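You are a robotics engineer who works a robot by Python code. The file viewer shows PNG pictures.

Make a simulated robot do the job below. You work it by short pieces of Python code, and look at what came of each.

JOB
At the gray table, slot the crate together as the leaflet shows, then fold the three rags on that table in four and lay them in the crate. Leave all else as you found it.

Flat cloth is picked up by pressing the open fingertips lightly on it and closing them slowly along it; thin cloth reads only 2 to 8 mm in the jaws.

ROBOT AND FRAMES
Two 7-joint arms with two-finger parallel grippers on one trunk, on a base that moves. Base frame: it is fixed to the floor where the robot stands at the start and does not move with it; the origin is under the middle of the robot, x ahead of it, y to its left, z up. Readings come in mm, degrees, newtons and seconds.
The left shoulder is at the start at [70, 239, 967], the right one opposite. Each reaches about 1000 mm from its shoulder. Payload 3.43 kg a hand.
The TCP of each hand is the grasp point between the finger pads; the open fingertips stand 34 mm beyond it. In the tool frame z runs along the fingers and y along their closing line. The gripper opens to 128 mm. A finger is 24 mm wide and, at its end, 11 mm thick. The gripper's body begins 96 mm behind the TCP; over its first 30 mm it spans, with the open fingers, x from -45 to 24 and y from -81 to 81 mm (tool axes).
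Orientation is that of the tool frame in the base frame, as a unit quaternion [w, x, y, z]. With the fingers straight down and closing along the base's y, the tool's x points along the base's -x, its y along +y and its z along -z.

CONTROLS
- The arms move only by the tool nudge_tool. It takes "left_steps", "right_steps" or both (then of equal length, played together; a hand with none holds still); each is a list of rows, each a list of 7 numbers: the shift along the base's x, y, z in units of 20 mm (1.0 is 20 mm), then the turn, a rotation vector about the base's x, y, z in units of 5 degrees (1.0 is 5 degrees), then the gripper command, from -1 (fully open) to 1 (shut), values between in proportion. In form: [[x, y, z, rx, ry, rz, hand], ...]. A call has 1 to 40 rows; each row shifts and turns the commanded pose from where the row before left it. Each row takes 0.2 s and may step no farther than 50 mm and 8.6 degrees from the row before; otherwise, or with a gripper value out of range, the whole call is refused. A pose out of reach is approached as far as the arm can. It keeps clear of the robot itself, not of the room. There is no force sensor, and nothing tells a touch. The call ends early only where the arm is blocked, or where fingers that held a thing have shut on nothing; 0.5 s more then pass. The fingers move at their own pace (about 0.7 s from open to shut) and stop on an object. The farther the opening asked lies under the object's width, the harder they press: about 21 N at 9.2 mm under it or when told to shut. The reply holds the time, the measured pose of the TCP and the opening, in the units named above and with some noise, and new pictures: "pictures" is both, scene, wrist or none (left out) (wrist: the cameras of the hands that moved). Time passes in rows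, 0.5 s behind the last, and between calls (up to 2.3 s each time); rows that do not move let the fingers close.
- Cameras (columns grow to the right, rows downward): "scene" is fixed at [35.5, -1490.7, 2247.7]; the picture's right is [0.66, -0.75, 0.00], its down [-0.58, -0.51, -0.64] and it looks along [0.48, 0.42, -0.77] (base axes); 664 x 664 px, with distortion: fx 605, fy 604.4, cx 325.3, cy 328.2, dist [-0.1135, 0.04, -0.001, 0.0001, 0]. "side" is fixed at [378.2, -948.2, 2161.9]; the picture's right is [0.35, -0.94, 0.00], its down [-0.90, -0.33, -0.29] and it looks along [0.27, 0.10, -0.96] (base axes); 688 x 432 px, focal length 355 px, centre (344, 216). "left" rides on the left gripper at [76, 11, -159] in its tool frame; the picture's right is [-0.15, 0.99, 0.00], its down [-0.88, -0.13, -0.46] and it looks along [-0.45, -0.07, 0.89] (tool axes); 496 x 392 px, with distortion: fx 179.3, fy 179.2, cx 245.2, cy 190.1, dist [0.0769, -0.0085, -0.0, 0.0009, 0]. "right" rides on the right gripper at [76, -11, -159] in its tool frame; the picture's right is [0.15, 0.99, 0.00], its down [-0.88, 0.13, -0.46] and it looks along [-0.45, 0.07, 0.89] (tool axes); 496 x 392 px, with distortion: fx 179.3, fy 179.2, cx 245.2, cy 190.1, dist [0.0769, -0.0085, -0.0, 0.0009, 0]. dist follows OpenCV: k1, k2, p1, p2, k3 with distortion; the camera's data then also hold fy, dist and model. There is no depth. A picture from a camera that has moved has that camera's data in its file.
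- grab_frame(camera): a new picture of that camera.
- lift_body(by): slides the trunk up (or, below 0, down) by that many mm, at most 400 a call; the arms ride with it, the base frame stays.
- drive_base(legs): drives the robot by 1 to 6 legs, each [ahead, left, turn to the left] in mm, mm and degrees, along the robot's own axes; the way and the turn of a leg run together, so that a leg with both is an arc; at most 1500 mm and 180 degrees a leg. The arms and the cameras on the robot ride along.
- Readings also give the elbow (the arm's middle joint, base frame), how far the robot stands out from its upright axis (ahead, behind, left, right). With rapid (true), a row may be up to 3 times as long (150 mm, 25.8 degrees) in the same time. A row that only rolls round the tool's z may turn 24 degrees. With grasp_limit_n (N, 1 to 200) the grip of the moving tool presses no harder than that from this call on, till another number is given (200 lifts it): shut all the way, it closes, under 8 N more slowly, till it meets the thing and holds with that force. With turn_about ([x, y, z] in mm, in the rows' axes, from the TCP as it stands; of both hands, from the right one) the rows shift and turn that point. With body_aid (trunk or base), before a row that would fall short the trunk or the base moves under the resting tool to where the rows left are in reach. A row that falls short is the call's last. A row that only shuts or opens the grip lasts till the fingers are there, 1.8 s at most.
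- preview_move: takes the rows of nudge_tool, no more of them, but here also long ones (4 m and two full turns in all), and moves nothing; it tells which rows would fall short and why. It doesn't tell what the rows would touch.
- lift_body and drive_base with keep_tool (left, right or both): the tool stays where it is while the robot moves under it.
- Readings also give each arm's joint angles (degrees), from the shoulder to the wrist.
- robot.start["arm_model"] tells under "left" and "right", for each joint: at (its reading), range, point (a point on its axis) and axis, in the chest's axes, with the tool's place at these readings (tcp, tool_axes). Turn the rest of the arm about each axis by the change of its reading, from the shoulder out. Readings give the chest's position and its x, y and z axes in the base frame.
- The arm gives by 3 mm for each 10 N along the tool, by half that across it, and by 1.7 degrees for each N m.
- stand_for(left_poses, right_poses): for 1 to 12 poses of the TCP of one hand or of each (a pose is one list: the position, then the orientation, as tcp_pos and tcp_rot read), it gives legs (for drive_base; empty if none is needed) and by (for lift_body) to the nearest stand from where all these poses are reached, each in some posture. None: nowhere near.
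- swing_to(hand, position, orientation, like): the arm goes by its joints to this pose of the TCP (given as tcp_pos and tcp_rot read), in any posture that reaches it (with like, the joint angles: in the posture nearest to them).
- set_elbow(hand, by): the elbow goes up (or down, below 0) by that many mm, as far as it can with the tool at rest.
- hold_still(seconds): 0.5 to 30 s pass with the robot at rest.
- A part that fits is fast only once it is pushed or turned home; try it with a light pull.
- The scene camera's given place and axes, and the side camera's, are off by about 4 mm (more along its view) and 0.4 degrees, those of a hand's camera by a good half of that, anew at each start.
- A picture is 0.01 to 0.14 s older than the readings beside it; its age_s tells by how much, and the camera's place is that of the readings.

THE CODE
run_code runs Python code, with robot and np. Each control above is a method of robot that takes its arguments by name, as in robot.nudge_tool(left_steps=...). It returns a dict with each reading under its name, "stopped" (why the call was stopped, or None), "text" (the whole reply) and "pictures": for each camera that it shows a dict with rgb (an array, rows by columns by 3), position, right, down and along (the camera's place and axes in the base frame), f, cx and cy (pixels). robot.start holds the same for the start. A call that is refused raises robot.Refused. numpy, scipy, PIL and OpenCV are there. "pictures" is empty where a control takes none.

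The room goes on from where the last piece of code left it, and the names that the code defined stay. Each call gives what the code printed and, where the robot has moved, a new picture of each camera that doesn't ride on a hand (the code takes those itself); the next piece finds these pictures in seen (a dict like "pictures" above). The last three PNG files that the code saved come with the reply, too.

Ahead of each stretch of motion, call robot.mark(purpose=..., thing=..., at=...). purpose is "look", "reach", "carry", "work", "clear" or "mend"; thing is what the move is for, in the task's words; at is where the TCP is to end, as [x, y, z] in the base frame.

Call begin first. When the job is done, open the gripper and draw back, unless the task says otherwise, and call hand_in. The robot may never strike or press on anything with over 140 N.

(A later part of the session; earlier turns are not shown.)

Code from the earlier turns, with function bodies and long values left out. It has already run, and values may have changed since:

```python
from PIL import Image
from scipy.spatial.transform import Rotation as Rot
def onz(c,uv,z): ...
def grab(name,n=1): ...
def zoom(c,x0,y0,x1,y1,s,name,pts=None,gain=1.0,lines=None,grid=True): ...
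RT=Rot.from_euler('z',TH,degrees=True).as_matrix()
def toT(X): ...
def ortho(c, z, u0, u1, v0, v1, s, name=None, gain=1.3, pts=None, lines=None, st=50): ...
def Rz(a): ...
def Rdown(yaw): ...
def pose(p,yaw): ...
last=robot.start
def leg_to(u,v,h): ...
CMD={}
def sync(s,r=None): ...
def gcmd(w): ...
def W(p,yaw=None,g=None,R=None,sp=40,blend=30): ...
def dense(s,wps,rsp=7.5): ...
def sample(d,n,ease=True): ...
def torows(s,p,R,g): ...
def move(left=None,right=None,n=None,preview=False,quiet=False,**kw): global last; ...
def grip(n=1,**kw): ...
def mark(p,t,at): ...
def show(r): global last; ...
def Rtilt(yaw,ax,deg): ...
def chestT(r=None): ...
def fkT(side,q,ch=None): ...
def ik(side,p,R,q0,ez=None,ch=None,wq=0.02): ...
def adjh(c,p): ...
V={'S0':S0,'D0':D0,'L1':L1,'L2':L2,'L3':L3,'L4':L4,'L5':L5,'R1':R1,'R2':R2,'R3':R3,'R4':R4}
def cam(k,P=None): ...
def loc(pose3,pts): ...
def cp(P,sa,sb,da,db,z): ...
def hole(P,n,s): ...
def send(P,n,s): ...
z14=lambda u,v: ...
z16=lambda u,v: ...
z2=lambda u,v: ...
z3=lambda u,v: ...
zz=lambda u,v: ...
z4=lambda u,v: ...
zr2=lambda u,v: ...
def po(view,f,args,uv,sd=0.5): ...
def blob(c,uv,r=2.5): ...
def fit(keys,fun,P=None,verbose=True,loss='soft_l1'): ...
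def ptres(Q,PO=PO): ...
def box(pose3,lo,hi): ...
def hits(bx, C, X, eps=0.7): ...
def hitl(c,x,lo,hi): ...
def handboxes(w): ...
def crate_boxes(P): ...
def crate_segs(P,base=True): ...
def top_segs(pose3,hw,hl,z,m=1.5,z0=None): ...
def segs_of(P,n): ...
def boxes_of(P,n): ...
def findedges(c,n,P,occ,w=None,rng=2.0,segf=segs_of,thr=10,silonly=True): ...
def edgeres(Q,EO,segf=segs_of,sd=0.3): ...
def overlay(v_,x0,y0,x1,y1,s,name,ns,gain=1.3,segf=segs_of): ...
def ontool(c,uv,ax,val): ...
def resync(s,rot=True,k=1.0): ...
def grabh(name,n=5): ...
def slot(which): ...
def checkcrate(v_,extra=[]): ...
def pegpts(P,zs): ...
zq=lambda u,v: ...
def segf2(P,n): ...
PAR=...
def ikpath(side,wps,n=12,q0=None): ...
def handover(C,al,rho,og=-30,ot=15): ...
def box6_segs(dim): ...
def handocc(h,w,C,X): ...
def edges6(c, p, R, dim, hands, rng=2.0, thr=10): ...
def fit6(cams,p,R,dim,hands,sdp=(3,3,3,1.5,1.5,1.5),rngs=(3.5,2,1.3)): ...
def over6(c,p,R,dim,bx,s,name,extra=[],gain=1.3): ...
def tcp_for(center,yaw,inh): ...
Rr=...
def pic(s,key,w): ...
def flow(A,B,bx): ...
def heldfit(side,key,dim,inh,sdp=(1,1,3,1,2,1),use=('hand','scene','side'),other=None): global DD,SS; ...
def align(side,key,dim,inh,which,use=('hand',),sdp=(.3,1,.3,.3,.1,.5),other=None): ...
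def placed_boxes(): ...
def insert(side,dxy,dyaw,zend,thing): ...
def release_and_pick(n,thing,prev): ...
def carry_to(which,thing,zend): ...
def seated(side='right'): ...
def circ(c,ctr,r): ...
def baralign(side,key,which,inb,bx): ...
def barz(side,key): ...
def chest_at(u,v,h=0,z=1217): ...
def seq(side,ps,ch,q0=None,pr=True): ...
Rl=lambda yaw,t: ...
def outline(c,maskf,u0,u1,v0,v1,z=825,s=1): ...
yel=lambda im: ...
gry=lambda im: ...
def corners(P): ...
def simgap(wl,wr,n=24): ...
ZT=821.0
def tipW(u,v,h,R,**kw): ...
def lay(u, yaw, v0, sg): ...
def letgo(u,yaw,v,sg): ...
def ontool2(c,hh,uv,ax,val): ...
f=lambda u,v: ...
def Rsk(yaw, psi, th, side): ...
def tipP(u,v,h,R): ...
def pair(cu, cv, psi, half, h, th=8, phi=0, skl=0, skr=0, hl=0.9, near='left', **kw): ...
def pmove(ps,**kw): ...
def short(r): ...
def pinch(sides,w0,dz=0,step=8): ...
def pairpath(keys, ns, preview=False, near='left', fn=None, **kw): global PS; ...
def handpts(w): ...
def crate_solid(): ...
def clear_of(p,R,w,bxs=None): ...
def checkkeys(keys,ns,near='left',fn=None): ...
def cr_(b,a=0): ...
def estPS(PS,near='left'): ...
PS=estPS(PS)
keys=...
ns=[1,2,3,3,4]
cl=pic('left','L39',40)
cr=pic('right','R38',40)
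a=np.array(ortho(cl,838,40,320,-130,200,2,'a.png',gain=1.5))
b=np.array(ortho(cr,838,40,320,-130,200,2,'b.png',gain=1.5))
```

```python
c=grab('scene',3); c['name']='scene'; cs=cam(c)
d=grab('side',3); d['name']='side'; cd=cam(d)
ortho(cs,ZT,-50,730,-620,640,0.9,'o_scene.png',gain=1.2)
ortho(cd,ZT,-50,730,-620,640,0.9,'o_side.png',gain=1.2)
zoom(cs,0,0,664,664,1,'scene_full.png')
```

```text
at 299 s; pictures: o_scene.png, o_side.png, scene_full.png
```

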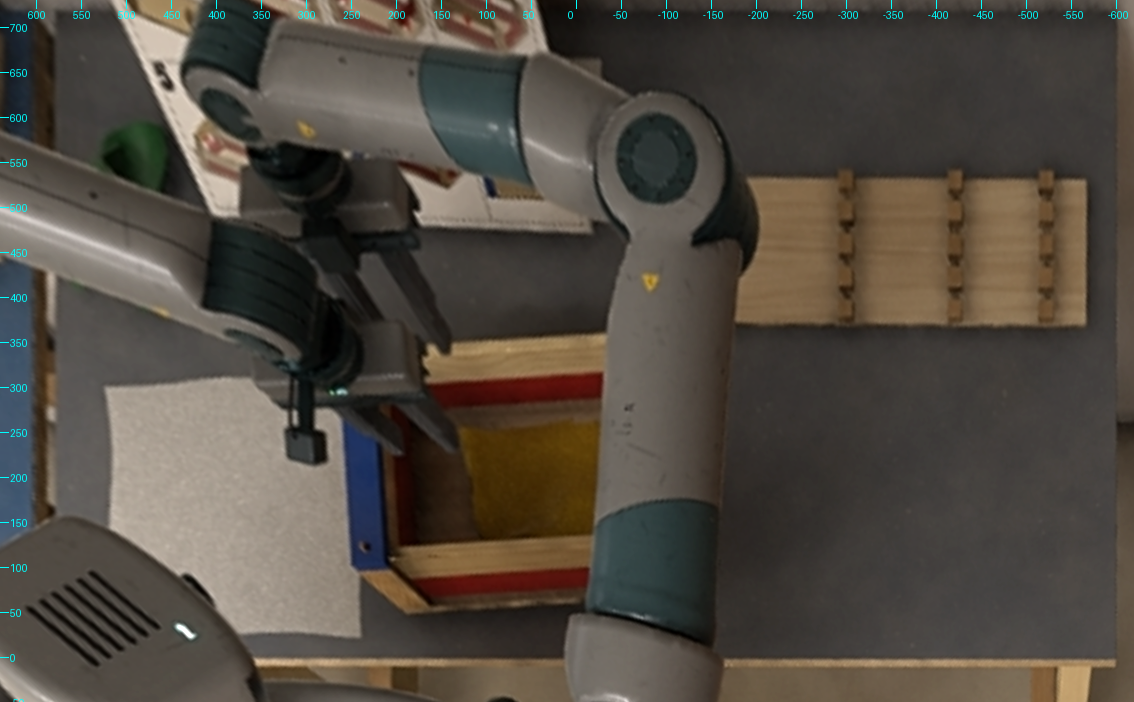

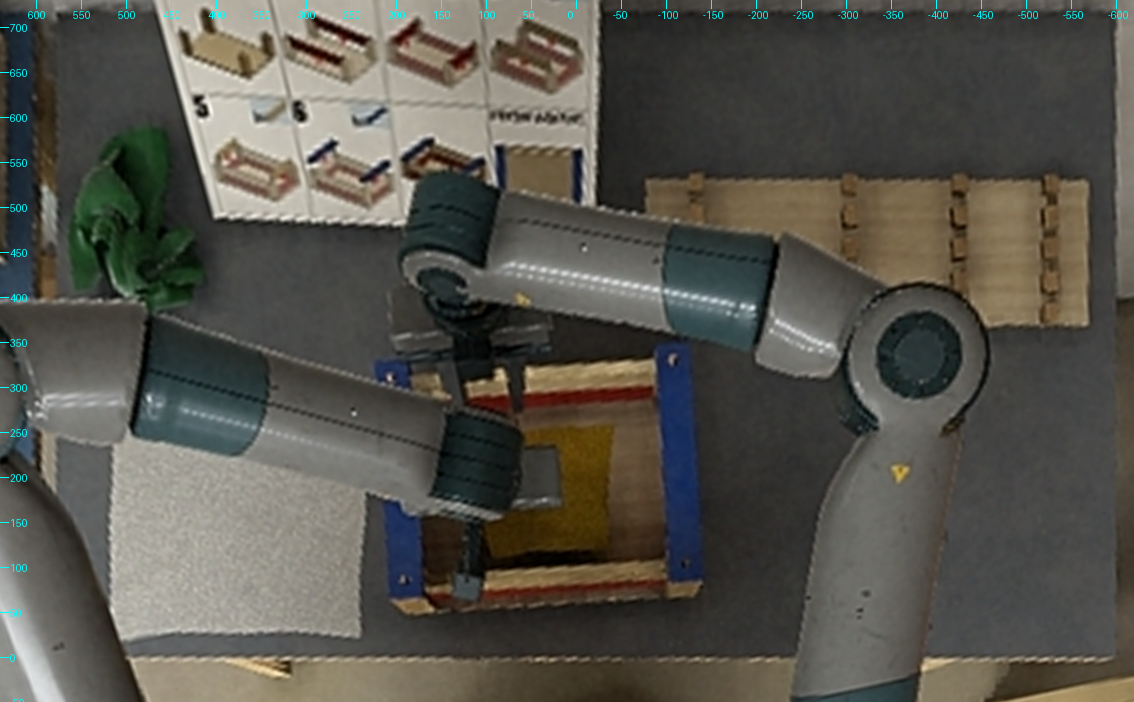

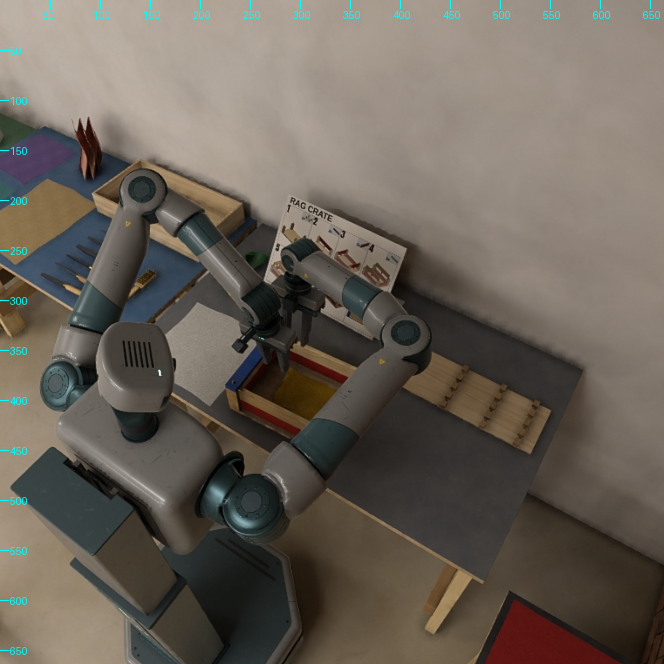

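```python
ortho(cam('S0'),ZT,-700,730,-100,1300,0.7,'o1.png',gain=1.2,st=100)
ortho(cam('S0'),0,-800,730,-100,1300,0.7,'o2.png',gain=1.4,st=100)
ortho(cam('D0'),ZT,-700,730,-100,1300,0.7,'o3.png',gain=1.2,st=100)
print({k:last[k] for k in last if 'stands' in k or 'out' in k})
print(last['text'])
```

```text
{"left joints allow a turn about the tool's z of": [100.0, -280.0], "right joints allow a turn about the tool's z of": [130.0, -250.0], 'stands out': [680.0, 300.0, 400.0, 370.0]}
clock: 299.1
left_tcp_pos: [623.7, -820.9, 1055.7]
left_tcp_rot: [0.07, -0.101, 0.992, 0.009]
left_gripper_width: 39.7
left_joint angles: [122.8, 14.2, -112.7, 124.1, -77.8, 64.6, -74.4]
left_elbow: [555.0, -525.0, 1436.0]
right_tcp_pos: [720.0, -800.7, 1055.2]
right_tcp_rot: [0.008, 0.992, 0.102, -0.068]
right_gripper_width: 40.6
right_joint angles: [100.4, 12.9, -93.1, 92.5, -72.7, 90.8, 75.6]
right_elbow: [698.0, -1130.0, 1293.0]
left joints allow a turn about the tool's z of: [100.0, -280.0]
right joints allow a turn about the tool's z of: [130.0, -250.0]
trunk travel left (down, up): [-698.0, 242.0]
robot x, y, heading: [168.4, -899.7, 7.8]
stands out: [680.0, 300.0, 400.0, 370.0]
chest position: [177.3, -897.5, 1217.9]
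chest axes: [[0.99, 0.1412, -0.0043], [-0.1412, 0.99, 0.0], [0.0043, 0.0006, 1.0]]
at 299 s; pictures: o1.png, o2.png, o3.png
```

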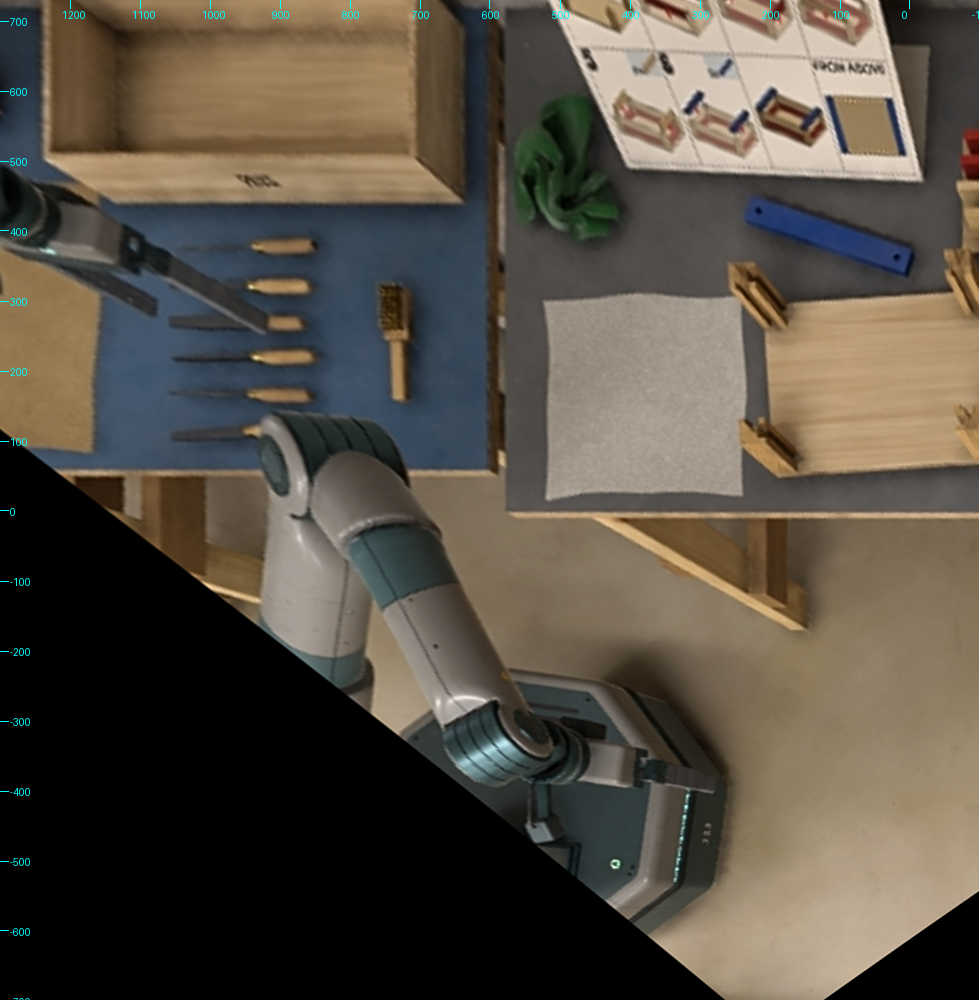

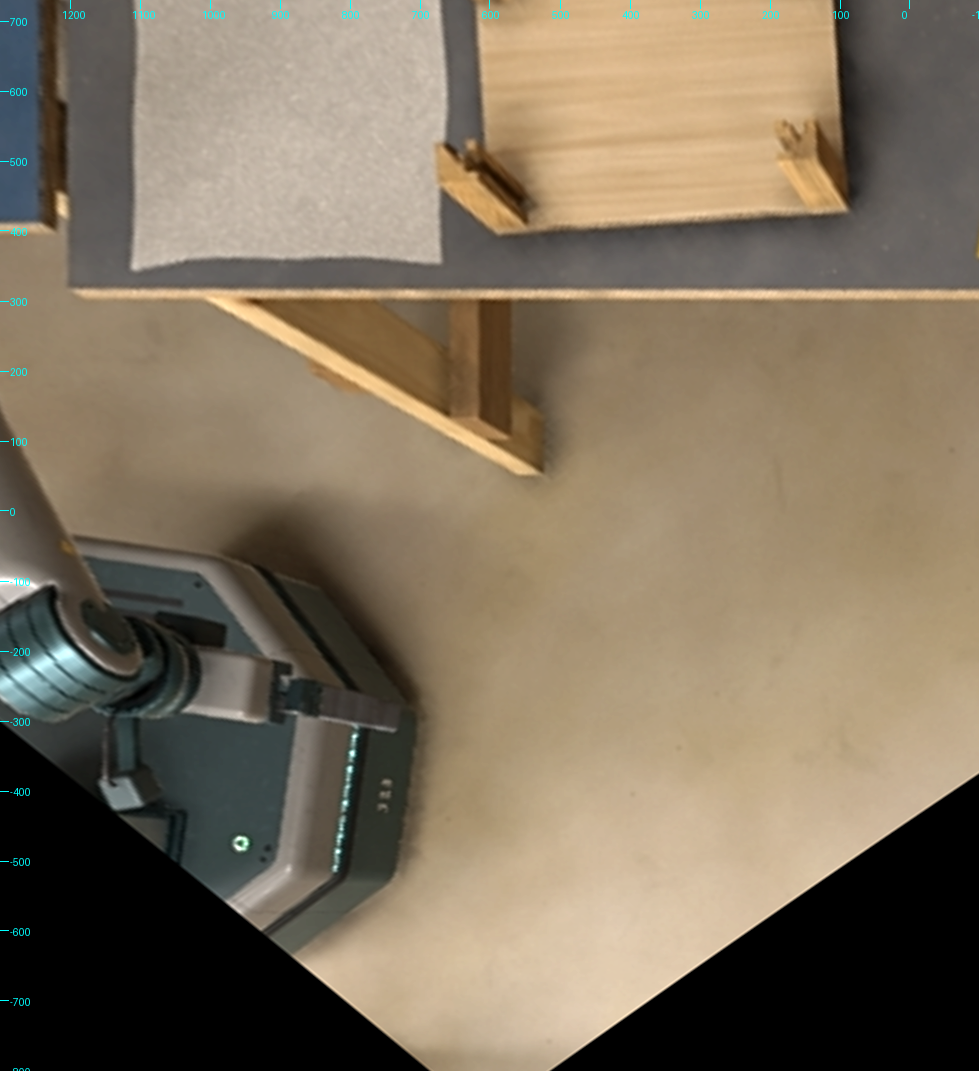

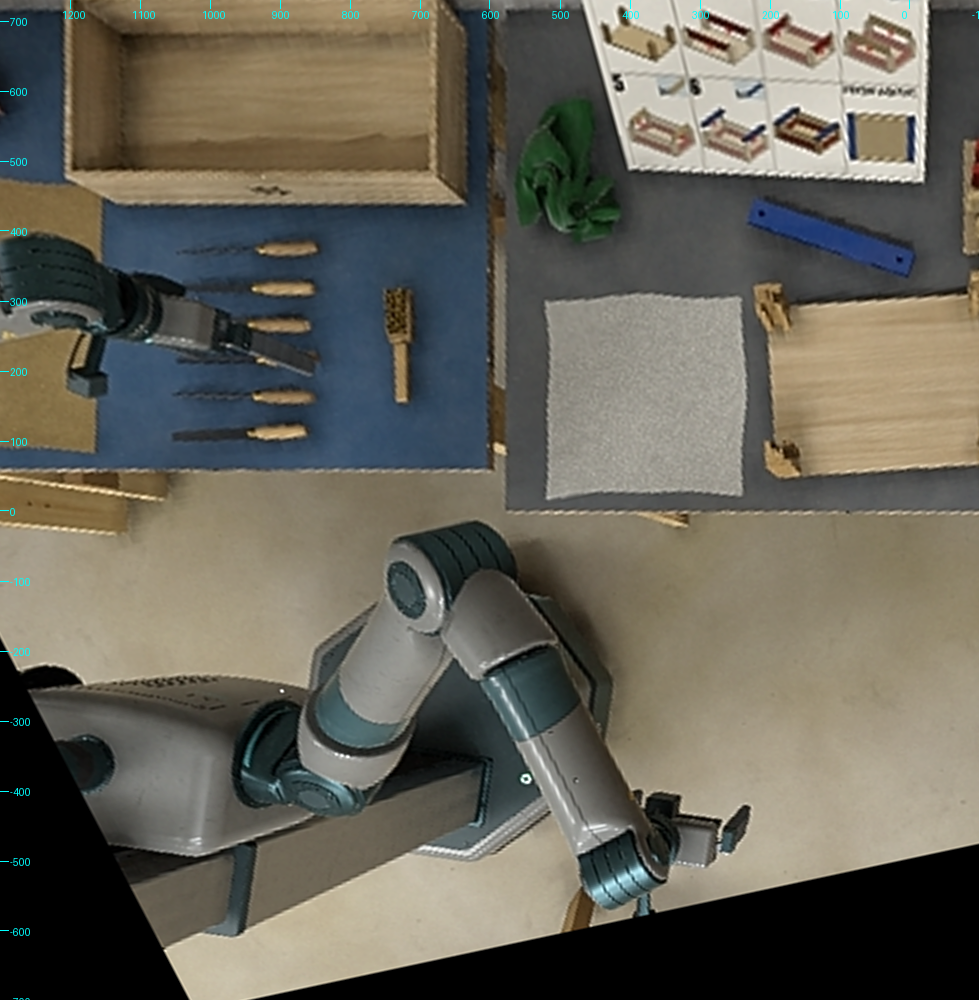

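```python
def pin(cu,cv,psi,half,h,th=10,phi=0,skl=0,skr=0,hl=0.9,near=None,thr=0,**kw):
    # hands side by side, cameras inward; psi: turn of the line away from +v ; phi>0: tops lean toward the robot
    d=np.array([-np.sin(np.radians(psi)),np.cos(np.radians(psi)),0]); out={}
    for s,sk in(('left',skl),('right',skr)):
        sg=1 if s=='left' else -1; yaw=psi+sk+(90 if s=='left' else 270)
        R=Rot.from_rotvec(RT@d*np.radians(-phi)).as_matrix()@Rdown(yaw)@Rot.from_euler('y',(th if s=='left' else thr),degrees=True).as_matrix()
        q=np.array([cu,cv,0])+d*half*sg
        out[s]=tipW(q[0],q[1],h+(hl if s=='left' else 0),R,**kw)
    return out
o=pin(163,376,0,114,0,phi=0); 
for s in o: print(s,o[s]['p'].round(1),(RT.T@o[s]['R']).round(2).T.tolist())
o=pin(163,376,0,114,0,phi=35); 
for s in o: print(s,o[s]['p'].round(1),(RT.T@o[s]['R']).round(2).T.tolist())
for base in [(-400,380),(-440,380),(-380,330)]:
  print(base)
  ch=chest_at(*base)
  for s in('left','right'):
    ps=[('now',CMD[s]['p']+[base[0]+336,base[1]-60,0],CMD[s]['R'])]
    for nm,k in [('mid',None),('pinch',(163,376,0,114,0,10,0)),('lift',(250,410,0,114,137,10,0)),('lay1',(175,415,0,114,58,10,22)),('lay2',(105,415,0,114,11,10,35)),('sweep',(75,415,0,114,30,10,33))]:
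        if k is None:
            ps.append((nm,[100,base[1]+(110 if s=='left' else -80),1030],Rdown(45 if s=='left' else 225))); continue
        o=pin(*k)[s]; ps.append((nm,o['p'],o['R']))
    ps.append(('mid',[150,415+(80 if s=='left' else -80),980],Rdown(45 if s=='left' else 225)))
    o=pair(175,415,0,37,1,12)[s]; ps.append(('p2',o['p'],o['R']))
    o=pair(175,415,0,37,272,12)[s]; ps.append(('p2up',o['p'],o['R']))
    seq(s,ps,ch)
```

```text
left [163.  495.9 855.4] [[-0.0, -0.98, 0.17], [-1.0, 0.0, 0.0], [-0.0, -0.17, -0.98]]
right [163. 262. 855.] [[0.0, 1.0, 0.0], [1.0, -0.0, 0.0], [0.0, 0.0, -1.0]]
left [143.8 495.9 849.3] [[-0.1, -0.98, 0.14], [-0.82, 0.0, -0.57], [0.56, -0.17, -0.81]]
right [143.5 262.  848.9] [[0.0, 1.0, 0.0], [0.82, -0.0, 0.57], [0.57, 0.0, -0.82]]
(-400, 380)
   left now [122, 14, -113, 123, -77, 65, -76] err 0.0 [  34.  697. 1431.]
   left mid [121, 26, -122, 119, -72, 63, -55] err 0.0 [  18.  786. 1407.]
   left pinch [102, 27, -130, 106, -84, 45, -18] err 0.0 [  58.  794. 1281.]
   left lift [109, 30, -120, 92, -67, 63, -38] err 0.0 [  38.  814. 1327.]
   left lay1 [95, 42, -113, 125, -122, 61, 1] err 0.0 [   6.  888. 1237.]
   left lay2 [80, 44, -115, 141, -157, 76, 18] err 0.0 [ -10.  898. 1145.]
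   left sweep [85, 43, -119, 144, -153, 76, 22] err 9.5 [   2.  891. 1174.]
   left mid [93, 32, -94, 110, -89, 87, -56] err 0.0 [  52.  818. 1234.]
   left p2 [86, 20, -107, 114, -113, 77, -82] err 0.0 [  81.  741. 1179.]
   left p2up [108, 22, -89, 113, -84, 91, -89] err 0.0 [  59.  752. 1343.]
   right now [100, 13, -93, 91, -73, 91, 74] err 0.0 [  89.   79. 1290.]
   right mid [98, 29, -92, 117, -83, 88, 43] err 0.0 [  57.  -35. 1274.]
   right pinch [86, 30, -104, 105, -98, 75, -14] err 0.0 [  55.  -45. 1182.]
   right lift [95, 23, -97, 88, -85, 86, -25] err 0.0 [  76.    7. 1252.]
   right lay1 [85, 28, -99, 121, -122, 84, 6] err 0.0 [  60.  -33. 1180.]
   right lay2 [75, 26, -107, 135, -149, 97, 23] err 0.0 [  53.  -17. 1106.]
   right sweep [76, 25, -105, 140, -144, 102, 25] err 0.0 [  57.  -10. 1111.]
   right mid [80, 22, -77, 106, -97, 101, 37] err 0.0 [  74.   11. 1154.]
   right p2 [72, 5, -79, 69, -99, 97, 62] err 0.0 [  80.  134. 1090.]
   right p2up [92, 4, -69, 68, -84, 115, 68] err 0.0 [  99.  144. 1246.]
(-440, 380)
   left now [122, 14, -113, 123, -77, 65, -76] err 0.0 [  -6.  697. 1431.]
   left mid [119, 25, -121, 111, -70, 66, -61] err 0.0 [ -13.  781. 1396.]
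   left pinch [101, 25, -129, 98, -77, 46, -26] err 0.0 [  24.  781. 1277.]
   left lift [107, 27, -120, 82, -63, 64, -45] err 0.0 [  11.  790. 1321.]
   left lay1 [96, 41, -114, 118, -118, 57, -5] err 0.0 [ -26.  877. 1242.]
   left lay2 [81, 44, -113, 135, -153, 71, 14] err 0.0 [ -47.  897. 1155.]
   left sweep [83, 45, -113, 140, -150, 74, 15] err 0.0 [ -48.  901. 1166.]
   left mid [90, 30, -91, 102, -90, 89, -62] err 0.0 [  18.  806. 1220.]
   left p2 [84, 20, -103, 107, -112, 77, -89] err 0.0 [  39.  741. 1167.]
   left p2up [105, 21, -87, 106, -86, 93, -95] err 0.0 [  26.  747. 1327.]
   right now [100, 13, -93, 91, -73, 91, 74] err 0.0 [  49.   79. 1290.]
   right mid [98, 28, -93, 110, -83, 88, 37] err 0.0 [  20.  -29. 1273.]
   right pinch [85, 28, -103, 97, -96, 75, -20] err 0.0 [  21.  -32. 1180.]
   right lift [94, 20, -96, 78, -85, 86, -32] err 0.0 [  43.   29. 1247.]
   right lay1 [85, 28, -98, 114, -120, 81, 0] err 0.0 [  22.  -29. 1180.]
   right lay2 [75, 27, -105, 130, -147, 92, 17] err 0.0 [  10.  -27. 1112.]
   right sweep [76, 27, -103, 135, -143, 96, 20] err 0.0 [  13.  -24. 1119.]
   right mid [80, 21, -77, 98, -97, 101, 31] err 0.0 [  38.   21. 1158.]
   right p2 [73, 2, -79, 56, -100, 96, 54] err 0.0 [  43.  163. 1102.]
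   right p2up [93, 0, -70, 56, -87, 115, 59] err 0.0 [  57.  171. 1256.]
(-380, 330)
   left now [122, 14, -113, 123, -77, 65, -76] err 0.0 [  54.  647. 1431.]
   left mid [122, 26, -122, 122, -72, 63, -52] err 0.0 [  34.  738. 1413.]
   left pinch [103, 34, -131, 111, -87, 46, -19] err 0.0 [  53.  792. 1281.]
   left lift [111, 37, -121, 97, -68, 63, -40] err 0.0 [  31.  807. 1328.]
   left lay1 [96, 50, -115, 129, -122, 59, -3] err 0.0 [ -15.  883. 1236.]
   left lay2 [79, 54, -116, 144, -160, 72, 13] err 0.2 [ -41.  899. 1149.]
   left sweep [90, 52, -127, 144, -155, 66, 18] err 26.9 [ -23.  891. 1199.]
   left mid [99, 38, -103, 116, -86, 81, -58] err 0.0 [  43.  811. 1269.]
   left p2 [90, 26, -113, 121, -114, 72, -79] err 0.0 [  89.  731. 1208.]
   left p2up [113, 29, -95, 120, -81, 86, -90] err 0.0 [  49.  751. 1370.]
   right now [100, 13, -93, 91, -73, 91, 74] err 0.0 [ 109.   29. 1290.]
   right mid [98, 29, -92, 121, -83, 88, 46] err 0.0 [  76.  -87. 1275.]
   right pinch [85, 25, -104, 106, -98, 76, -7] err 0.0 [  91.  -56. 1180.]
   right lift [95, 18, -96, 89, -85, 86, -20] err 0.0 [ 106.   -9. 1251.]
   right lay1 [86, 21, -100, 120, -121, 86, 12] err 0.0 [  99.  -32. 1182.]
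   right lay2 [76, 16, -109, 133, -146, 101, 30] err 0.0 [  95.    1. 1110.]
   right sweep [77, 15, -107, 138, -141, 105, 33] err 0.0 [  99.   11. 1114.]
   right mid [79, 16, -77, 106, -97, 103, 43] err 0.0 [ 105.    7. 1147.]
   right p2 [71, 0, -79, 67, -101, 97, 66] err 0.0 [  97.  123. 1085.]
   right p2up [91, -2, -68, 67, -85, 115, 72] err 0.0 [ 117.  135. 1242.]
at 299 s; pictures: none, as the robot has not moved
```

```python
def plan_gray(base,sg=-1,u0=250,vv=412,pr=True,lsg=-1):
  ch=chest_at(*base); print(base)
  for s in('left','right'):
    ps=[('now',CMD[s]['p']+[base[0]+336,base[1]-60,0],CMD[s]['R'])]
    for nm,k in [('mid',None),('pinch',(163,376,0,114,0,10,0)),('lift',(u0,vv,0,114,137,10,0)),('lay1',(u0+sg*85,vv,0,114,58,10,-sg*22)),('lay2',(u0+sg*152,vv,0,114,11,10,-sg*35)),('sweep',(u0+sg*184,vv,0,114,30,10,-sg*33))]:
        if k is None:
            ps.append((nm,[130,(400 if s=='left' else 240),1030],Rdown(45 if s=='left' else 225))); continue
        o=pin(*k)[s]; ps.append((nm,o['p'],o['R']))
    uc=u0+sg*82
    ps.append(('mid',[uc,vv+(80 if s=='left' else -80),980],Rdown(45 if s=='left' else 225)))
    o=pair(uc,vv,0,37,1,12)[s]; ps.append(('p2',o['p'],o['R']))
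    o=pair(uc,vv,0,37,272,12)[s]; ps.append(('p2up',o['p'],o['R']))
    for b,h,ph in [(-68,272,0),(-84,140,12),(-66,124,20),(0,96,18),(44,21,11)]:
        o=pair(psi=3.6,half=37,h=h+10,th=12,phi=lsg*ph,**cr_(lsg*b))[s]; ps.append(('cr%d'%b,o['p'],o['R']))
    seq(s,ps,ch)
plan_gray((-400,220))
plan_gray((-335,220),sg=1,u0=90)
```

```text
(-400, 220)
   left now [122, 14, -113, 123, -77, 65, -76] err 0.0 [  34.  537. 1431.]
   left mid [121, 35, -124, 116, -72, 67, -65] err 0.0 [  -6.  684. 1390.]
   left pinch [104, 46, -133, 107, -81, 48, -38] err 0.0 [ -19.  752. 1275.]
   left lift [112, 45, -125, 90, -65, 66, -55] err 0.0 [ -25.  746. 1320.]
   left lay1 [101, 64, -121, 125, -115, 52, -22] err 0.0 [-116.  833. 1243.]
   left lay2 [84, 72, -119, 139, -156, 53, -2] err 0.0 [-173.  860. 1184.]
   left sweep [87, 75, -121, 144, -152, 56, -4] err 1.2 [-194.  868. 1193.]
   left mid [99, 49, -103, 110, -86, 83, -75] err 0.0 [ -28.  764. 1258.]
   left p2 [88, 42, -111, 123, -116, 71, -92] err 0.0 [   9.  725. 1197.]
   left p2up [113, 44, -95, 123, -82, 88, -102] err 0.0 [ -24.  735. 1344.]
   left cr-68 [113, 1, -93, 95, -79, 87, -83] err 0.0 [  65.  435. 1383.]
   left cr-84 [105, -6, -105, 93, -85, 87, -81] err 0.0 [  80.  386. 1318.]
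   left cr-66 [103, -14, -108, 83, -84, 93, -85] err 0.0 [  69.  329. 1303.]
   left cr0 [99, -22, -109, 71, -85, 91, -88] err 0.0 [  52.  272. 1271.]
   left cr44 [85, -23, -103, 65, -101, 90, -88] err 0.0 [  50.  265. 1180.]
   right now [100, 13, -93, 91, -73, 91, 74] err 0.0 [  89.  -81. 1290.]
   right mid [98, 15, -93, 104, -82, 87, 43] err 0.0 [  88.  -95. 1277.]
   right pinch [85, 10, -104, 92, -95, 76, -6] err 0.0 [  96.  -58. 1176.]
   right lift [94, 3, -95, 72, -84, 86, -21] err 0.0 [  98.   -4. 1246.]
   right lay1 [87, 6, -101, 107, -118, 85, 14] err 0.0 [  98.  -33. 1191.]
   right lay2 [80, 1, -110, 120, -138, 97, 34] err 0.0 [  91.    5. 1136.]
   right sweep [81, 0, -107, 124, -134, 101, 36] err 0.0 [  91.   14. 1141.]
   right mid [81, 1, -78, 86, -100, 101, 38] err 0.0 [  95.    7. 1159.]
   right p2 [74, -18, -80, 40, -102, 94, 57] err 0.0 [  52.  147. 1112.]
   right p2up [96, -20, -69, 39, -91, 112, 61] err 0.0 [  60.  154. 1269.]
   right cr-68 [94, 22, -73, 81, -78, 115, 60] err 0.0 [  77. -149. 1259.]
   right cr-84 [80, 27, -72, 86, -82, 100, 55] err 0.0 [  61. -187. 1163.]
   right cr-66 [76, 32, -69, 87, -80, 95, 49] err 0.0 [  40. -220. 1139.]
   right cr0 [74, 38, -70, 86, -82, 96, 43] err 0.0 [  18. -254. 1132.]
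   right cr44 [71, 38, -75, 84, -89, 94, 39] err 0.0 [   8. -259. 1111.]
(-335, 220)
   left now [122, 14, -113, 123, -77, 65, -76] err 0.0 [  99.  537. 1431.]
   left mid [124, 37, -125, 128, -75, 64, -56] err 0.0 [  43.  696. 1403.]
   left pinch [106, 51, -135, 119, -91, 48, -28] err 0.0 [  18.  780. 1273.]
   left lift [125, 66, -131, 133, -81, 66, -30] err 0.0 [ -93.  844. 1311.]
   left lay1 [104, 48, -126, 97, -60, 74, -52] err 0.0 [  36.  764. 1271.]
   left lay2 [90, 33, -122, 63, -50, 90, -67] err 0.0 [ 109.  673. 1201.]
   left sweep [91, 31, -122, 56, -50, 93, -70] err 0.0 [ 118.  655. 1206.]
   left mid [107, 52, -112, 121, -86, 77, -68] err 0.0 [  13.  782. 1287.]
   left p2 [93, 41, -120, 134, -121, 70, -81] err 0.0 [  75.  724. 1218.]
   left p2up [120, 45, -100, 133, -78, 84, -94] err 0.0 [  18.  744. 1374.]
   left cr-68 [119, 0, -96, 105, -74, 81, -74] err 0.0 [ 110.  430. 1423.]
   left cr-84 [111, -8, -108, 103, -81, 81, -71] err 0.0 [ 130.  369. 1358.]
   left cr-66 [109, -16, -110, 94, -78, 87, -75] err 0.0 [ 119.  314. 1339.]
   left cr0 [103, -23, -109, 82, -81, 89, -77] err 0.0 [ 110.  266. 1294.]
   left cr44 [86, -23, -104, 77, -99, 91, -77] err 0.0 [ 116.  265. 1186.]
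   right now [100, 13, -93, 91, -73, 91, 74] err 0.0 [ 154.  -81. 1290.]
   right mid [98, 15, -92, 115, -82, 87, 54] err 0.0 [ 152.  -97. 1280.]
   right pinch [86, 10, -105, 104, -98, 75, 5] err 0.0 [ 160.  -64. 1180.]
   right lift [97, 6, -96, 115, -85, 82, 18] err 0.0 [ 161.  -30. 1271.]
   right lay1 [83, 4, -94, 79, -74, 90, -16] err 0.0 [ 162.  -18. 1168.]
   right lay2 [77, -10, -94, 34, -71, 104, -45] err 0.0 [ 140.   89. 1123.]
   right sweep [79, -19, -96, 11, -73, 108, -58] err 0.2 [ 120.  156. 1140.]
   right mid [84, 3, -84, 97, -95, 97, 49] err 0.0 [ 163.   -4. 1181.]
   right p2 [74, -12, -86, 61, -96, 92, 72] err 0.0 [ 132.  102. 1106.]
   right p2up [95, -13, -73, 60, -81, 109, 77] err 0.0 [ 142.  111. 1265.]
   right cr-68 [92, 26, -70, 96, -73, 115, 72] err 0.0 [ 133. -176. 1245.]
   right cr-84 [77, 32, -70, 101, -82, 99, 65] err 0.0 [ 109. -216. 1146.]
   right cr-66 [72, 37, -67, 102, -80, 94, 58] err 0.0 [  83. -251. 1123.]
   right cr0 [70, 43, -67, 101, -82, 95, 51] err 0.0 [  54. -288. 1119.]
   right cr44 [67, 44, -72, 99, -90, 94, 47] err 0.0 [  41. -295. 1098.]
at 299 s; pictures: none, as the robot has not moved
```

```python
def plan_gray(base,sg=-1,u0=250,vv=412,pr=True,lsg=-1,near='left'):
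  ch=chest_at(*base); print(base)
  for s in('left','right'):
    ps=[('now',CMD[s]['p']+[base[0]+336,base[1]-60,0],CMD[s]['R'])]
    for nm,k in [('mid',None),('pinch',(163,376,0,114,0,10,0)),('lift',(u0,vv,0,114,137,10,0)),('lay1',(u0+sg*85,vv,0,114,58,10,-sg*22)),('lay2',(u0+sg*152,vv,0,114,11,10,-sg*35)),('sweep',(u0+sg*184,vv,0,114,30,10,-sg*33))]:
        if k is None:
            ps.append((nm,[130,(400 if s=='left' else 240),1030],Rdown(45 if s=='left' else 225))); continue
        o=pin(*k)[s]; ps.append((nm,o['p'],o['R']))
    uc=u0+sg*82; dy=-45 if near=='left' else 45
    ps.append(('mid',[uc,vv+(80 if s=='left' else -80),980],Rdown((90 if s=='left' else 270)+dy)))
    o=pair(uc,vv,0,37,1,12,near=near)[s]; ps.append(('p2',o['p'],o['R']))
    o=pair(uc,vv,0,37,272,12,near=near)[s]; ps.append(('p2up',o['p'],o['R']))
    for b,h,ph in [(-68,272,0),(-84,140,12),(-66,124,20),(0,96,18),(44,21,11)]:
        o=pair(psi=3.6,half=37,h=h+10,th=12,phi=lsg*ph,near=near,**cr_(lsg*b))[s]; ps.append(('cr%d'%b,o['p'],o['R']))
    seq(s,ps,ch)
plan_gray((-390,230),near='right')
```

```text
(-390, 230)
   left now [122, 14, -113, 123, -77, 65, -76] err 0.0 [  44.  547. 1431.]
   left mid [121, 34, -124, 118, -73, 66, -63] err 0.0 [   6.  687. 1394.]
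   left pinch [105, 45, -133, 109, -83, 48, -35] err 0.0 [  -8.  760. 1276.]
   left lift [112, 45, -124, 93, -66, 66, -53] err 0.0 [ -17.  757. 1321.]
   left lay1 [101, 63, -120, 127, -117, 53, -19] err 0.0 [-104.  842. 1241.]
   left lay2 [83, 71, -120, 141, -158, 56, 0] err 0.0 [-158.  868. 1181.]
   left sweep [91, 73, -126, 144, -154, 55, -1] err 10.2 [-172.  874. 1201.]
   left mid [103, 48, -109, 112, -85, 79, 17] err 0.0 [ -16.  769. 1278.]
   left p2 [90, 30, -112, 88, -78, 75, 54] err 0.0 [  66.  660. 1209.]
   left p2up [111, 31, -103, 88, -62, 97, 55] err 0.0 [  39.  667. 1351.]
   left cr-68 [109, -6, -100, 57, -57, 96, 66] err 0.0 [  80.  392. 1350.]
   left cr-84 [100, -12, -109, 54, -63, 95, 67] err 0.0 [  88.  352. 1281.]
   left cr-66 [96, -23, -113, 37, -65, 103, 62] err 0.0 [  63.  279. 1249.]
   left cr0 [87, -23, -90, 38, -90, 106, 67] err 26.1 [  61.  274. 1196.]
   left cr44 [80, -23, -90, 38, -93, 95, 66] err 34.6 [  56.  274. 1153.]
   right now [100, 13, -93, 91, -73, 91, 74] err 0.0 [  99.  -71. 1290.]
   right mid [98, 16, -93, 106, -82, 87, 45] err 0.0 [  96.  -96. 1277.]
   right pinch [85, 11, -104, 95, -96, 76, -5] err 0.0 [ 104.  -60. 1177.]
   right lift [94, 5, -95, 76, -84, 86, -19] err 0.0 [ 108.   -9. 1248.]
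   right lay1 [87, 8, -101, 110, -118, 86, 16] err 0.0 [ 108.  -32. 1190.]
   right lay2 [80, 2, -110, 122, -138, 98, 35] err 0.0 [ 101.   10. 1133.]
   right sweep [80, 1, -108, 126, -134, 102, 38] err 0.0 [ 101.   19. 1138.]
   right mid [83, 3, -82, 89, -97, 98, -50] err 0.0 [ 107.    2. 1174.]
   right p2 [79, -7, -98, 90, -113, 85, -80] err 0.0 [  92.   77. 1132.]
   right p2up [100, -7, -79, 90, -92, 101, -83] err 0.0 [  93.   80. 1296.]
   right cr-68 [97, 35, -73, 121, -86, 104, -97] err 0.0 [  46. -225. 1272.]
   right cr-84 [80, 41, -76, 127, -101, 87, -99] err 0.0 [  18. -267. 1168.]
   right cr-66 [75, 49, -73, 127, -101, 78, -105] err 0.0 [ -23. -310. 1148.]
   right cr0 [72, 57, -74, 126, -101, 75, -114] err 0.0 [ -69. -348. 1146.]
   right cr44 [67, 58, -79, 123, -110, 74, -117] err 0.0 [ -84. -354. 1125.]
at 299 s; pictures: none, as the robot has not moved
```

```python
from scipy.spatial import cKDTree
def handpts2(w):
    P=[]
    def bx(lo,hi,st=8):
        n=[max(2,int((b-a)/st)+1) for a,b in zip(lo,hi)]
        g=np.meshgrid(*[np.linspace(a,b,k) for a,b,k in zip(lo,hi,n)]); P.append(np.stack([x.ravel() for x in g],1))
    for sg in(-1,1):
        a,b=sorted([sg*w/2,sg*(w/2+11)]); bx((-12,a,-11),(12,b,34)); a,b=sorted([sg*w/2,sg*(w/2+17)]); bx((-13,a,-96),(13,b,-11))
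    bx((-28,-max(63,w/2+20),-145),(25,max(63,w/2+20),-96)); bx((-47,-18,-152),(-28,18,-104)); bx((55,-32,-190),(105,32,-145)); bx((-42,-42,-300),(42,42,-145),14); bx((30,-15,-200),(70,15,-170))
    return np.vstack(P)
def hh(a,b):
    A=a[0]+handpts2(a[2])@(RT.T@a[1]).T; B=b[0]+handpts2(b[2])@(RT.T@b[1]).T
    return cKDTree(A).query(B)[0].min()
def checkmove(left=None,right=None,n=None):
    ds={s:dense(s,w) for s,w in(('left',left),('right',right)) if w}
    if n is None:
        T=max(d[4][-1] for d in ds.values()); n=max(1,int(np.ceil(T-1e-3))); n+=1 if n>=3 else 0
    sm={s:sample(d,n) for s,d in ds.items()}; out=[]
    for i in range(n):
        st={s:((sm[s][0][i],sm[s][1][i],max(4,sm[s][2][i])) if s in sm else (CMD[s]['p'],CMD[s]['R'],max(4,CMD[s]['g']))) for s in('left','right')}
        cl=[clear_of(*st[s]) for s in st]
        out.append((round(hh(st['left'],st['right'])),round(min(c[0] for c in cl)),round(min(c[1] for c in cl))))
    print(n,'rows (hands, crate, table):',out)
mark('reach','gray rag',[163,496,880])
r=robot.drive_base(legs=[leg_to(-405,370,0)]); show(r)
for s in('left','right'): sync(s); resync(s)
```

```text
left T [  54.   387.9 1055.6] yaw 3.99 tilt 8.08 w 39.7 q [123, 14, -113, 124, -78, 65, -74] elb [  26.  689. 1436.]
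right T [ 152.3  394.8 1054.7] yaw -175.78 tilt 7.85 w 40.6 q [100, 13, -93, 93, -73, 91, 76] elb [  87.   71. 1293.]
robot [-402.  370.] 0.6 chest z 1217.8 t 301.6 stopped: None
resync left [0.14 0.07 0.15] [ 0.04 -0.01  0.03]
resync right [ 1.08 -0.4  -0.28] [ 0.02 -0.09 -0.01]
at 302 s; pictures: scene, side
```

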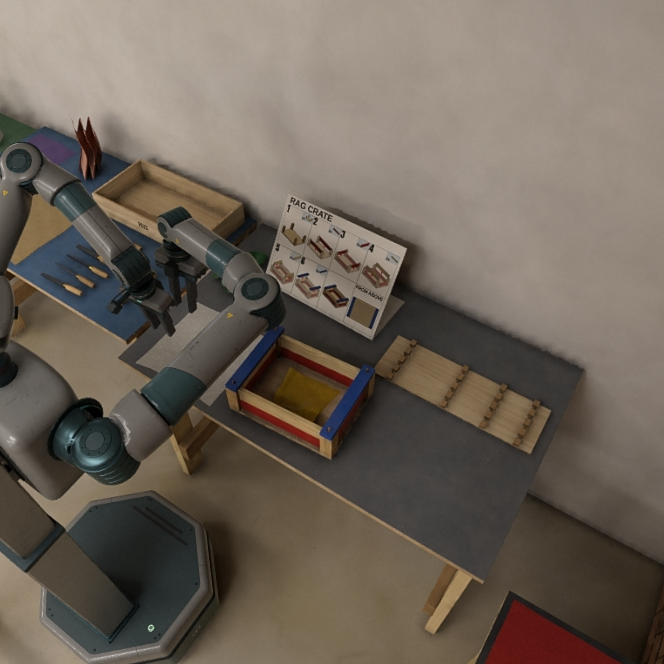

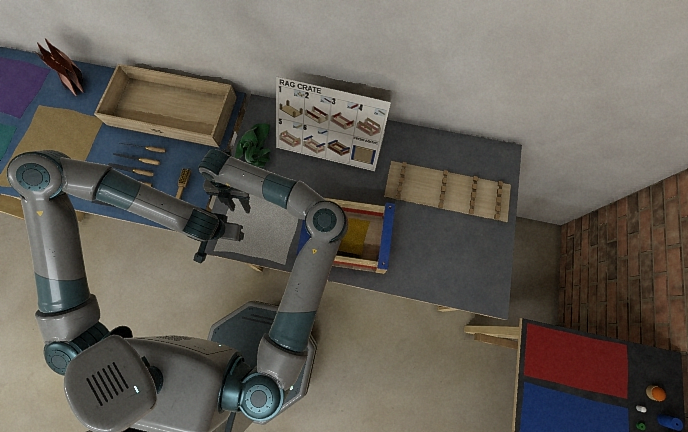

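```python
cl=pic('left','gl0',40); crr=pic('right','gr0',40)
ortho(cl,ZT,-20,640,150,640,1.6,'o1.png',gain=1.2)
ortho(crr,ZT,-20,640,150,640,1.6,'o2.png',gain=1.2)
zoom(cl,0,0,496,392,2,'o3.png')
o=pin(163,376,0,114,45,10,0,g=52)
L=[W([50,460,1045],R=Rtilt(20,[0,1,0],-6),g=44,blend=40),W([110,500,990],yaw=62,g=50,blend=40),o['left']]
Rr=[W([175,320,1050],yaw=200,g=44,blend=40),W([180,268,1000],yaw=242,g=50,blend=40),o['right']]
checkmove(L,Rr); move(L,Rr,preview=True)
```

```text
Traceback (most recent call last):
  File "code105", line 1, in <module>
    cl=pic('left','gl0',40); crr=pic('right','gr0',40)
  File "code37", line 6, in pic
    V[key]=grabh(s); WID[key]=w; return cam(key)
                                        ~~~^^^^^
  File "code21", line 18, in cam
    return adj(c,P['c'+t]) if t in 'SD' else adjh(c,P['c'+t])
                                                    ~^^^^^^^
KeyError: 'cg'
at 302 s; pictures: none, as the robot has not moved
```

```python
print([k for k in V][-12:]); V.pop('gl0',None)
cl=pic('left','Lg0',40); crr=pic('right','Rg0',40)
ortho(cl,ZT,-20,640,150,640,1.6,'o1.png',gain=1.2)
ortho(crr,ZT,-20,640,150,640,1.6,'o2.png',gain=1.2)
zoom(cl,0,0,496,392,2,'o3.png')
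o=pin(163,376,0,114,45,10,0,g=52)
L=[W([50,460,1045],R=Rtilt(20,[0,1,0],-6),g=44,blend=40),W([110,500,990],yaw=62,g=50,blend=40),o['left']]
Rr=[W([175,320,1050],yaw=200,g=44,blend=40),W([180,268,1000],yaw=242,g=50,blend=40),o['right']]
checkmove(L,Rr); move(L,Rr,preview=True)
```

```text
['R33', 'L35', 'R34', 'L36', 'R35', 'L37', 'R36', 'L38', 'R37', 'L39', 'R38', 'gl0']
13 rows (hands, crate, table): [(32, 171, 197), (44, 142, 190), (48, 115, 181), (68, 103, 174), (78, 91, 166), (80, 80, 157), (89, 69, 147), (82, 59, 137), (77, 49, 120), (49, 45, 99), (32, 47, 76), (47, 49, 54), (51, 51, 44)]
13 rows: every row is in reach
at 302 s; pictures: scene, side, o1.png, o2.png, o3.png
```

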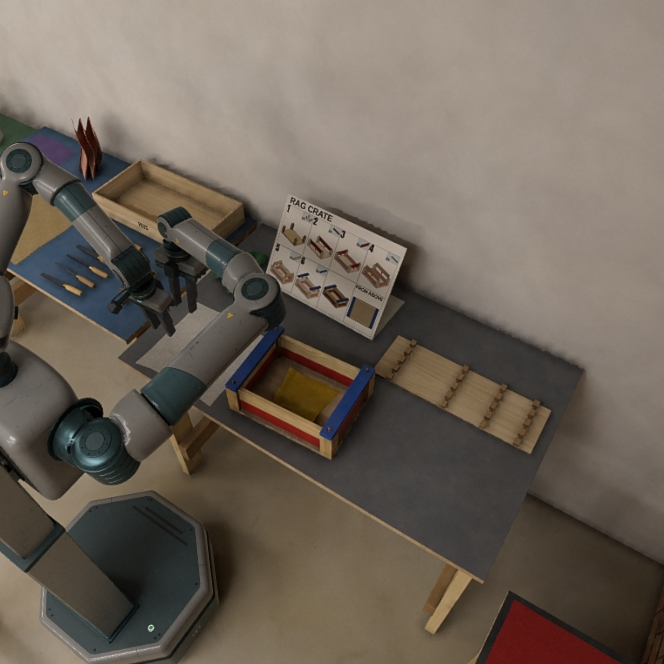

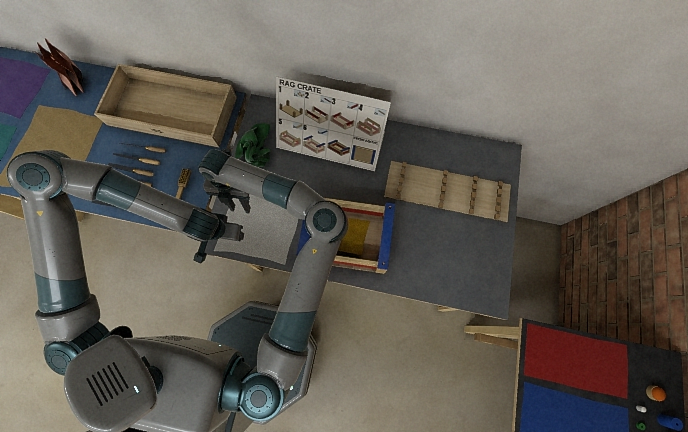

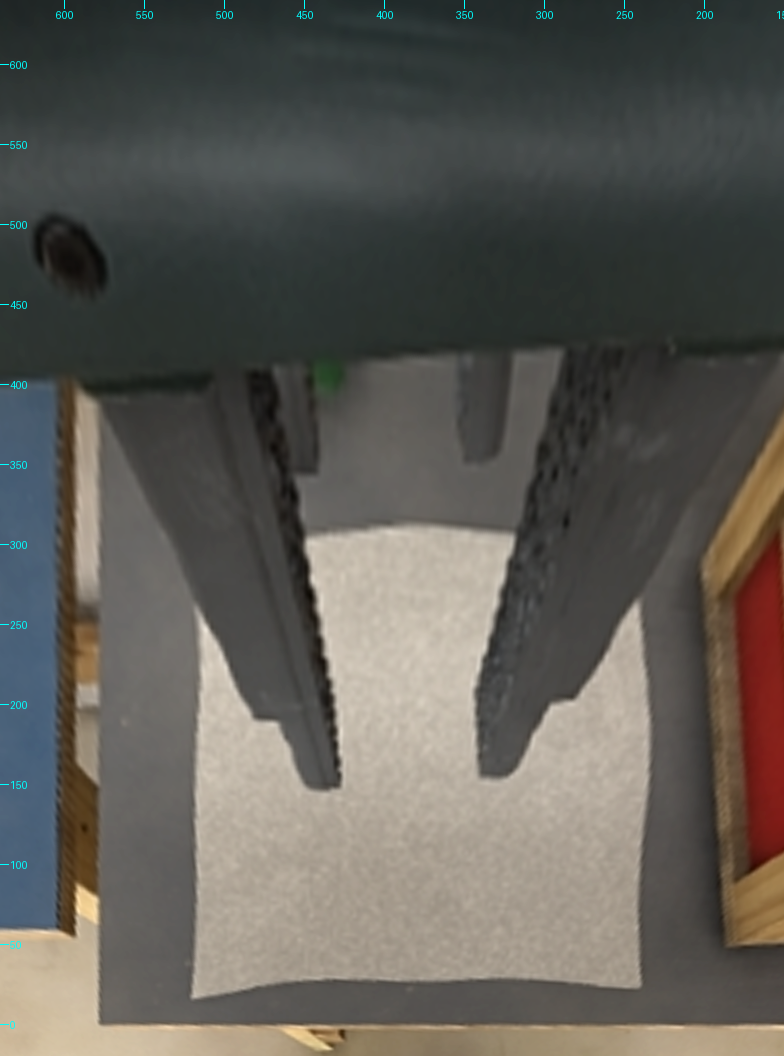

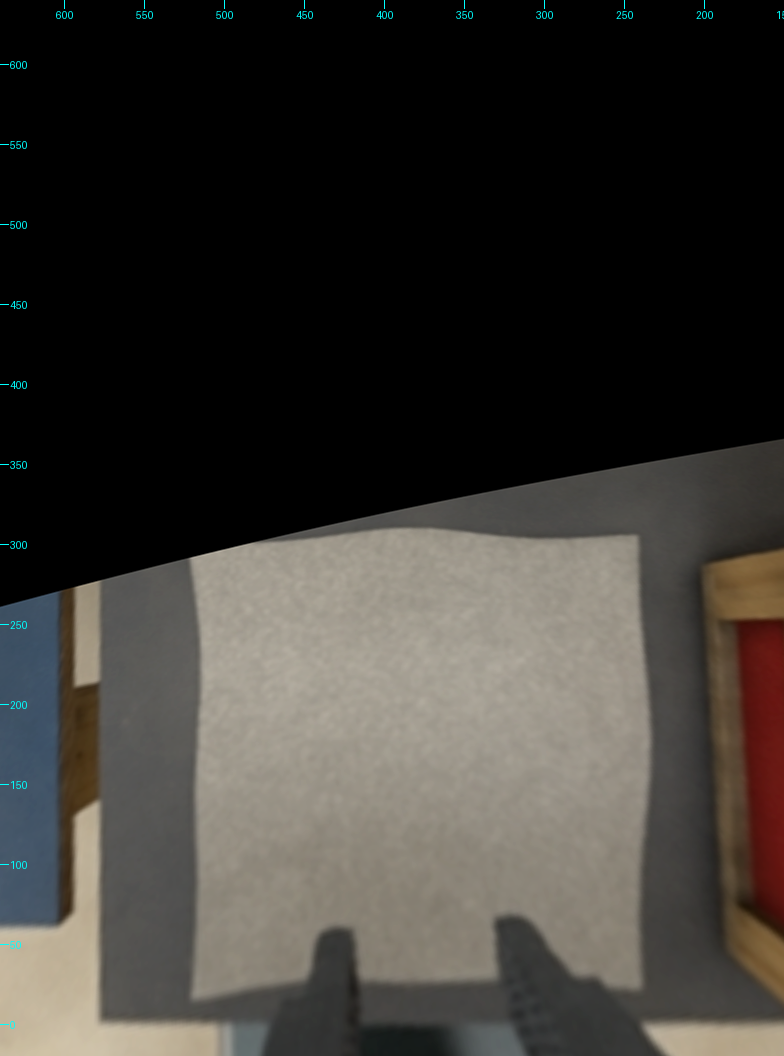

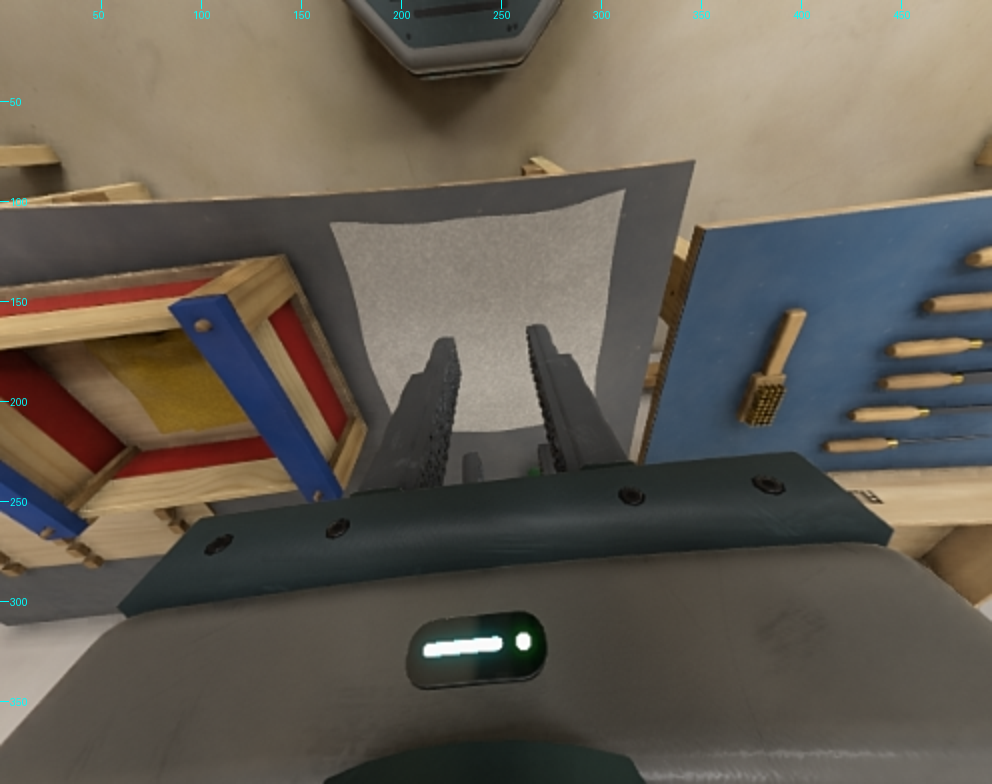

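```python
G1=dict(cu=161.8,cv=375.5,psi=0.9,half=114.5,th=7,hl=1.9)
o=pin(h=40,g=52,blend=15,sp=32,**G1); o1=pin(h=6,g=52,sp=18,blend=0,**G1); o2=pin(h=-2.3,g=52,sp=5,**G1)
L=[W([50,460,1045],R=Rtilt(20,[0,1,0],-6),g=44,blend=40),W([108,508,990],yaw=62,g=50,blend=40),o['left'],o1['left'],o2['left']]
Rr=[W([175,320,1050],yaw=200,g=44,blend=40),W([178,265,1000],yaw=242,g=50,blend=40),o['right'],o1['right'],o2['right']]
checkmove(L,Rr)
mark('reach','gray rag',o2['left']['p'])
r=move(L,Rr)
cl=pic('left','Lg1',52); crr=pic('right','Rg1',52)
zoom(cl,0,0,496,392,2,'o1.png'); zoom(crr,0,0,496,392,2,'o2.png')
```

```text
17 rows (hands, crate, table): [(32, 171, 197), (45, 142, 191), (49, 115, 182), (70, 103, 175), (82, 91, 167), (85, 79, 158), (95, 68, 149), (91, 58, 139), (84, 49, 125), (60, 43, 103), (31, 45, 80), (38, 47, 58), (42, 51, 36), (42, 44, 18), (42, 32, 5), (42, 28, 0), (42, 26, -2)]
left T [160.3 493.  856.5] yaw 91.15 tilt 7.08 w 51.8 q [101, 27, -127, 106, -87, 50, -15] elb [  52.  787. 1275.]
right T [162.3 260.1 854.7] yaw -89.19 tilt 0.11 w 49.9 q [83, 30, -101, 105, -100, 78, -14] elb [  53.  -53. 1168.]
robot [-402.  370.] 0.6 chest z 1218.2 t 306.3 stopped: None
 err left [ 0.3 -1.1  2.2] [-0.08  0.01  0.24]
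 err right [-1.3 -0.9  2. ] [ 0.09  0.08 -0.09]
at 306 s; pictures: scene, side, o1.png, o2.png
```

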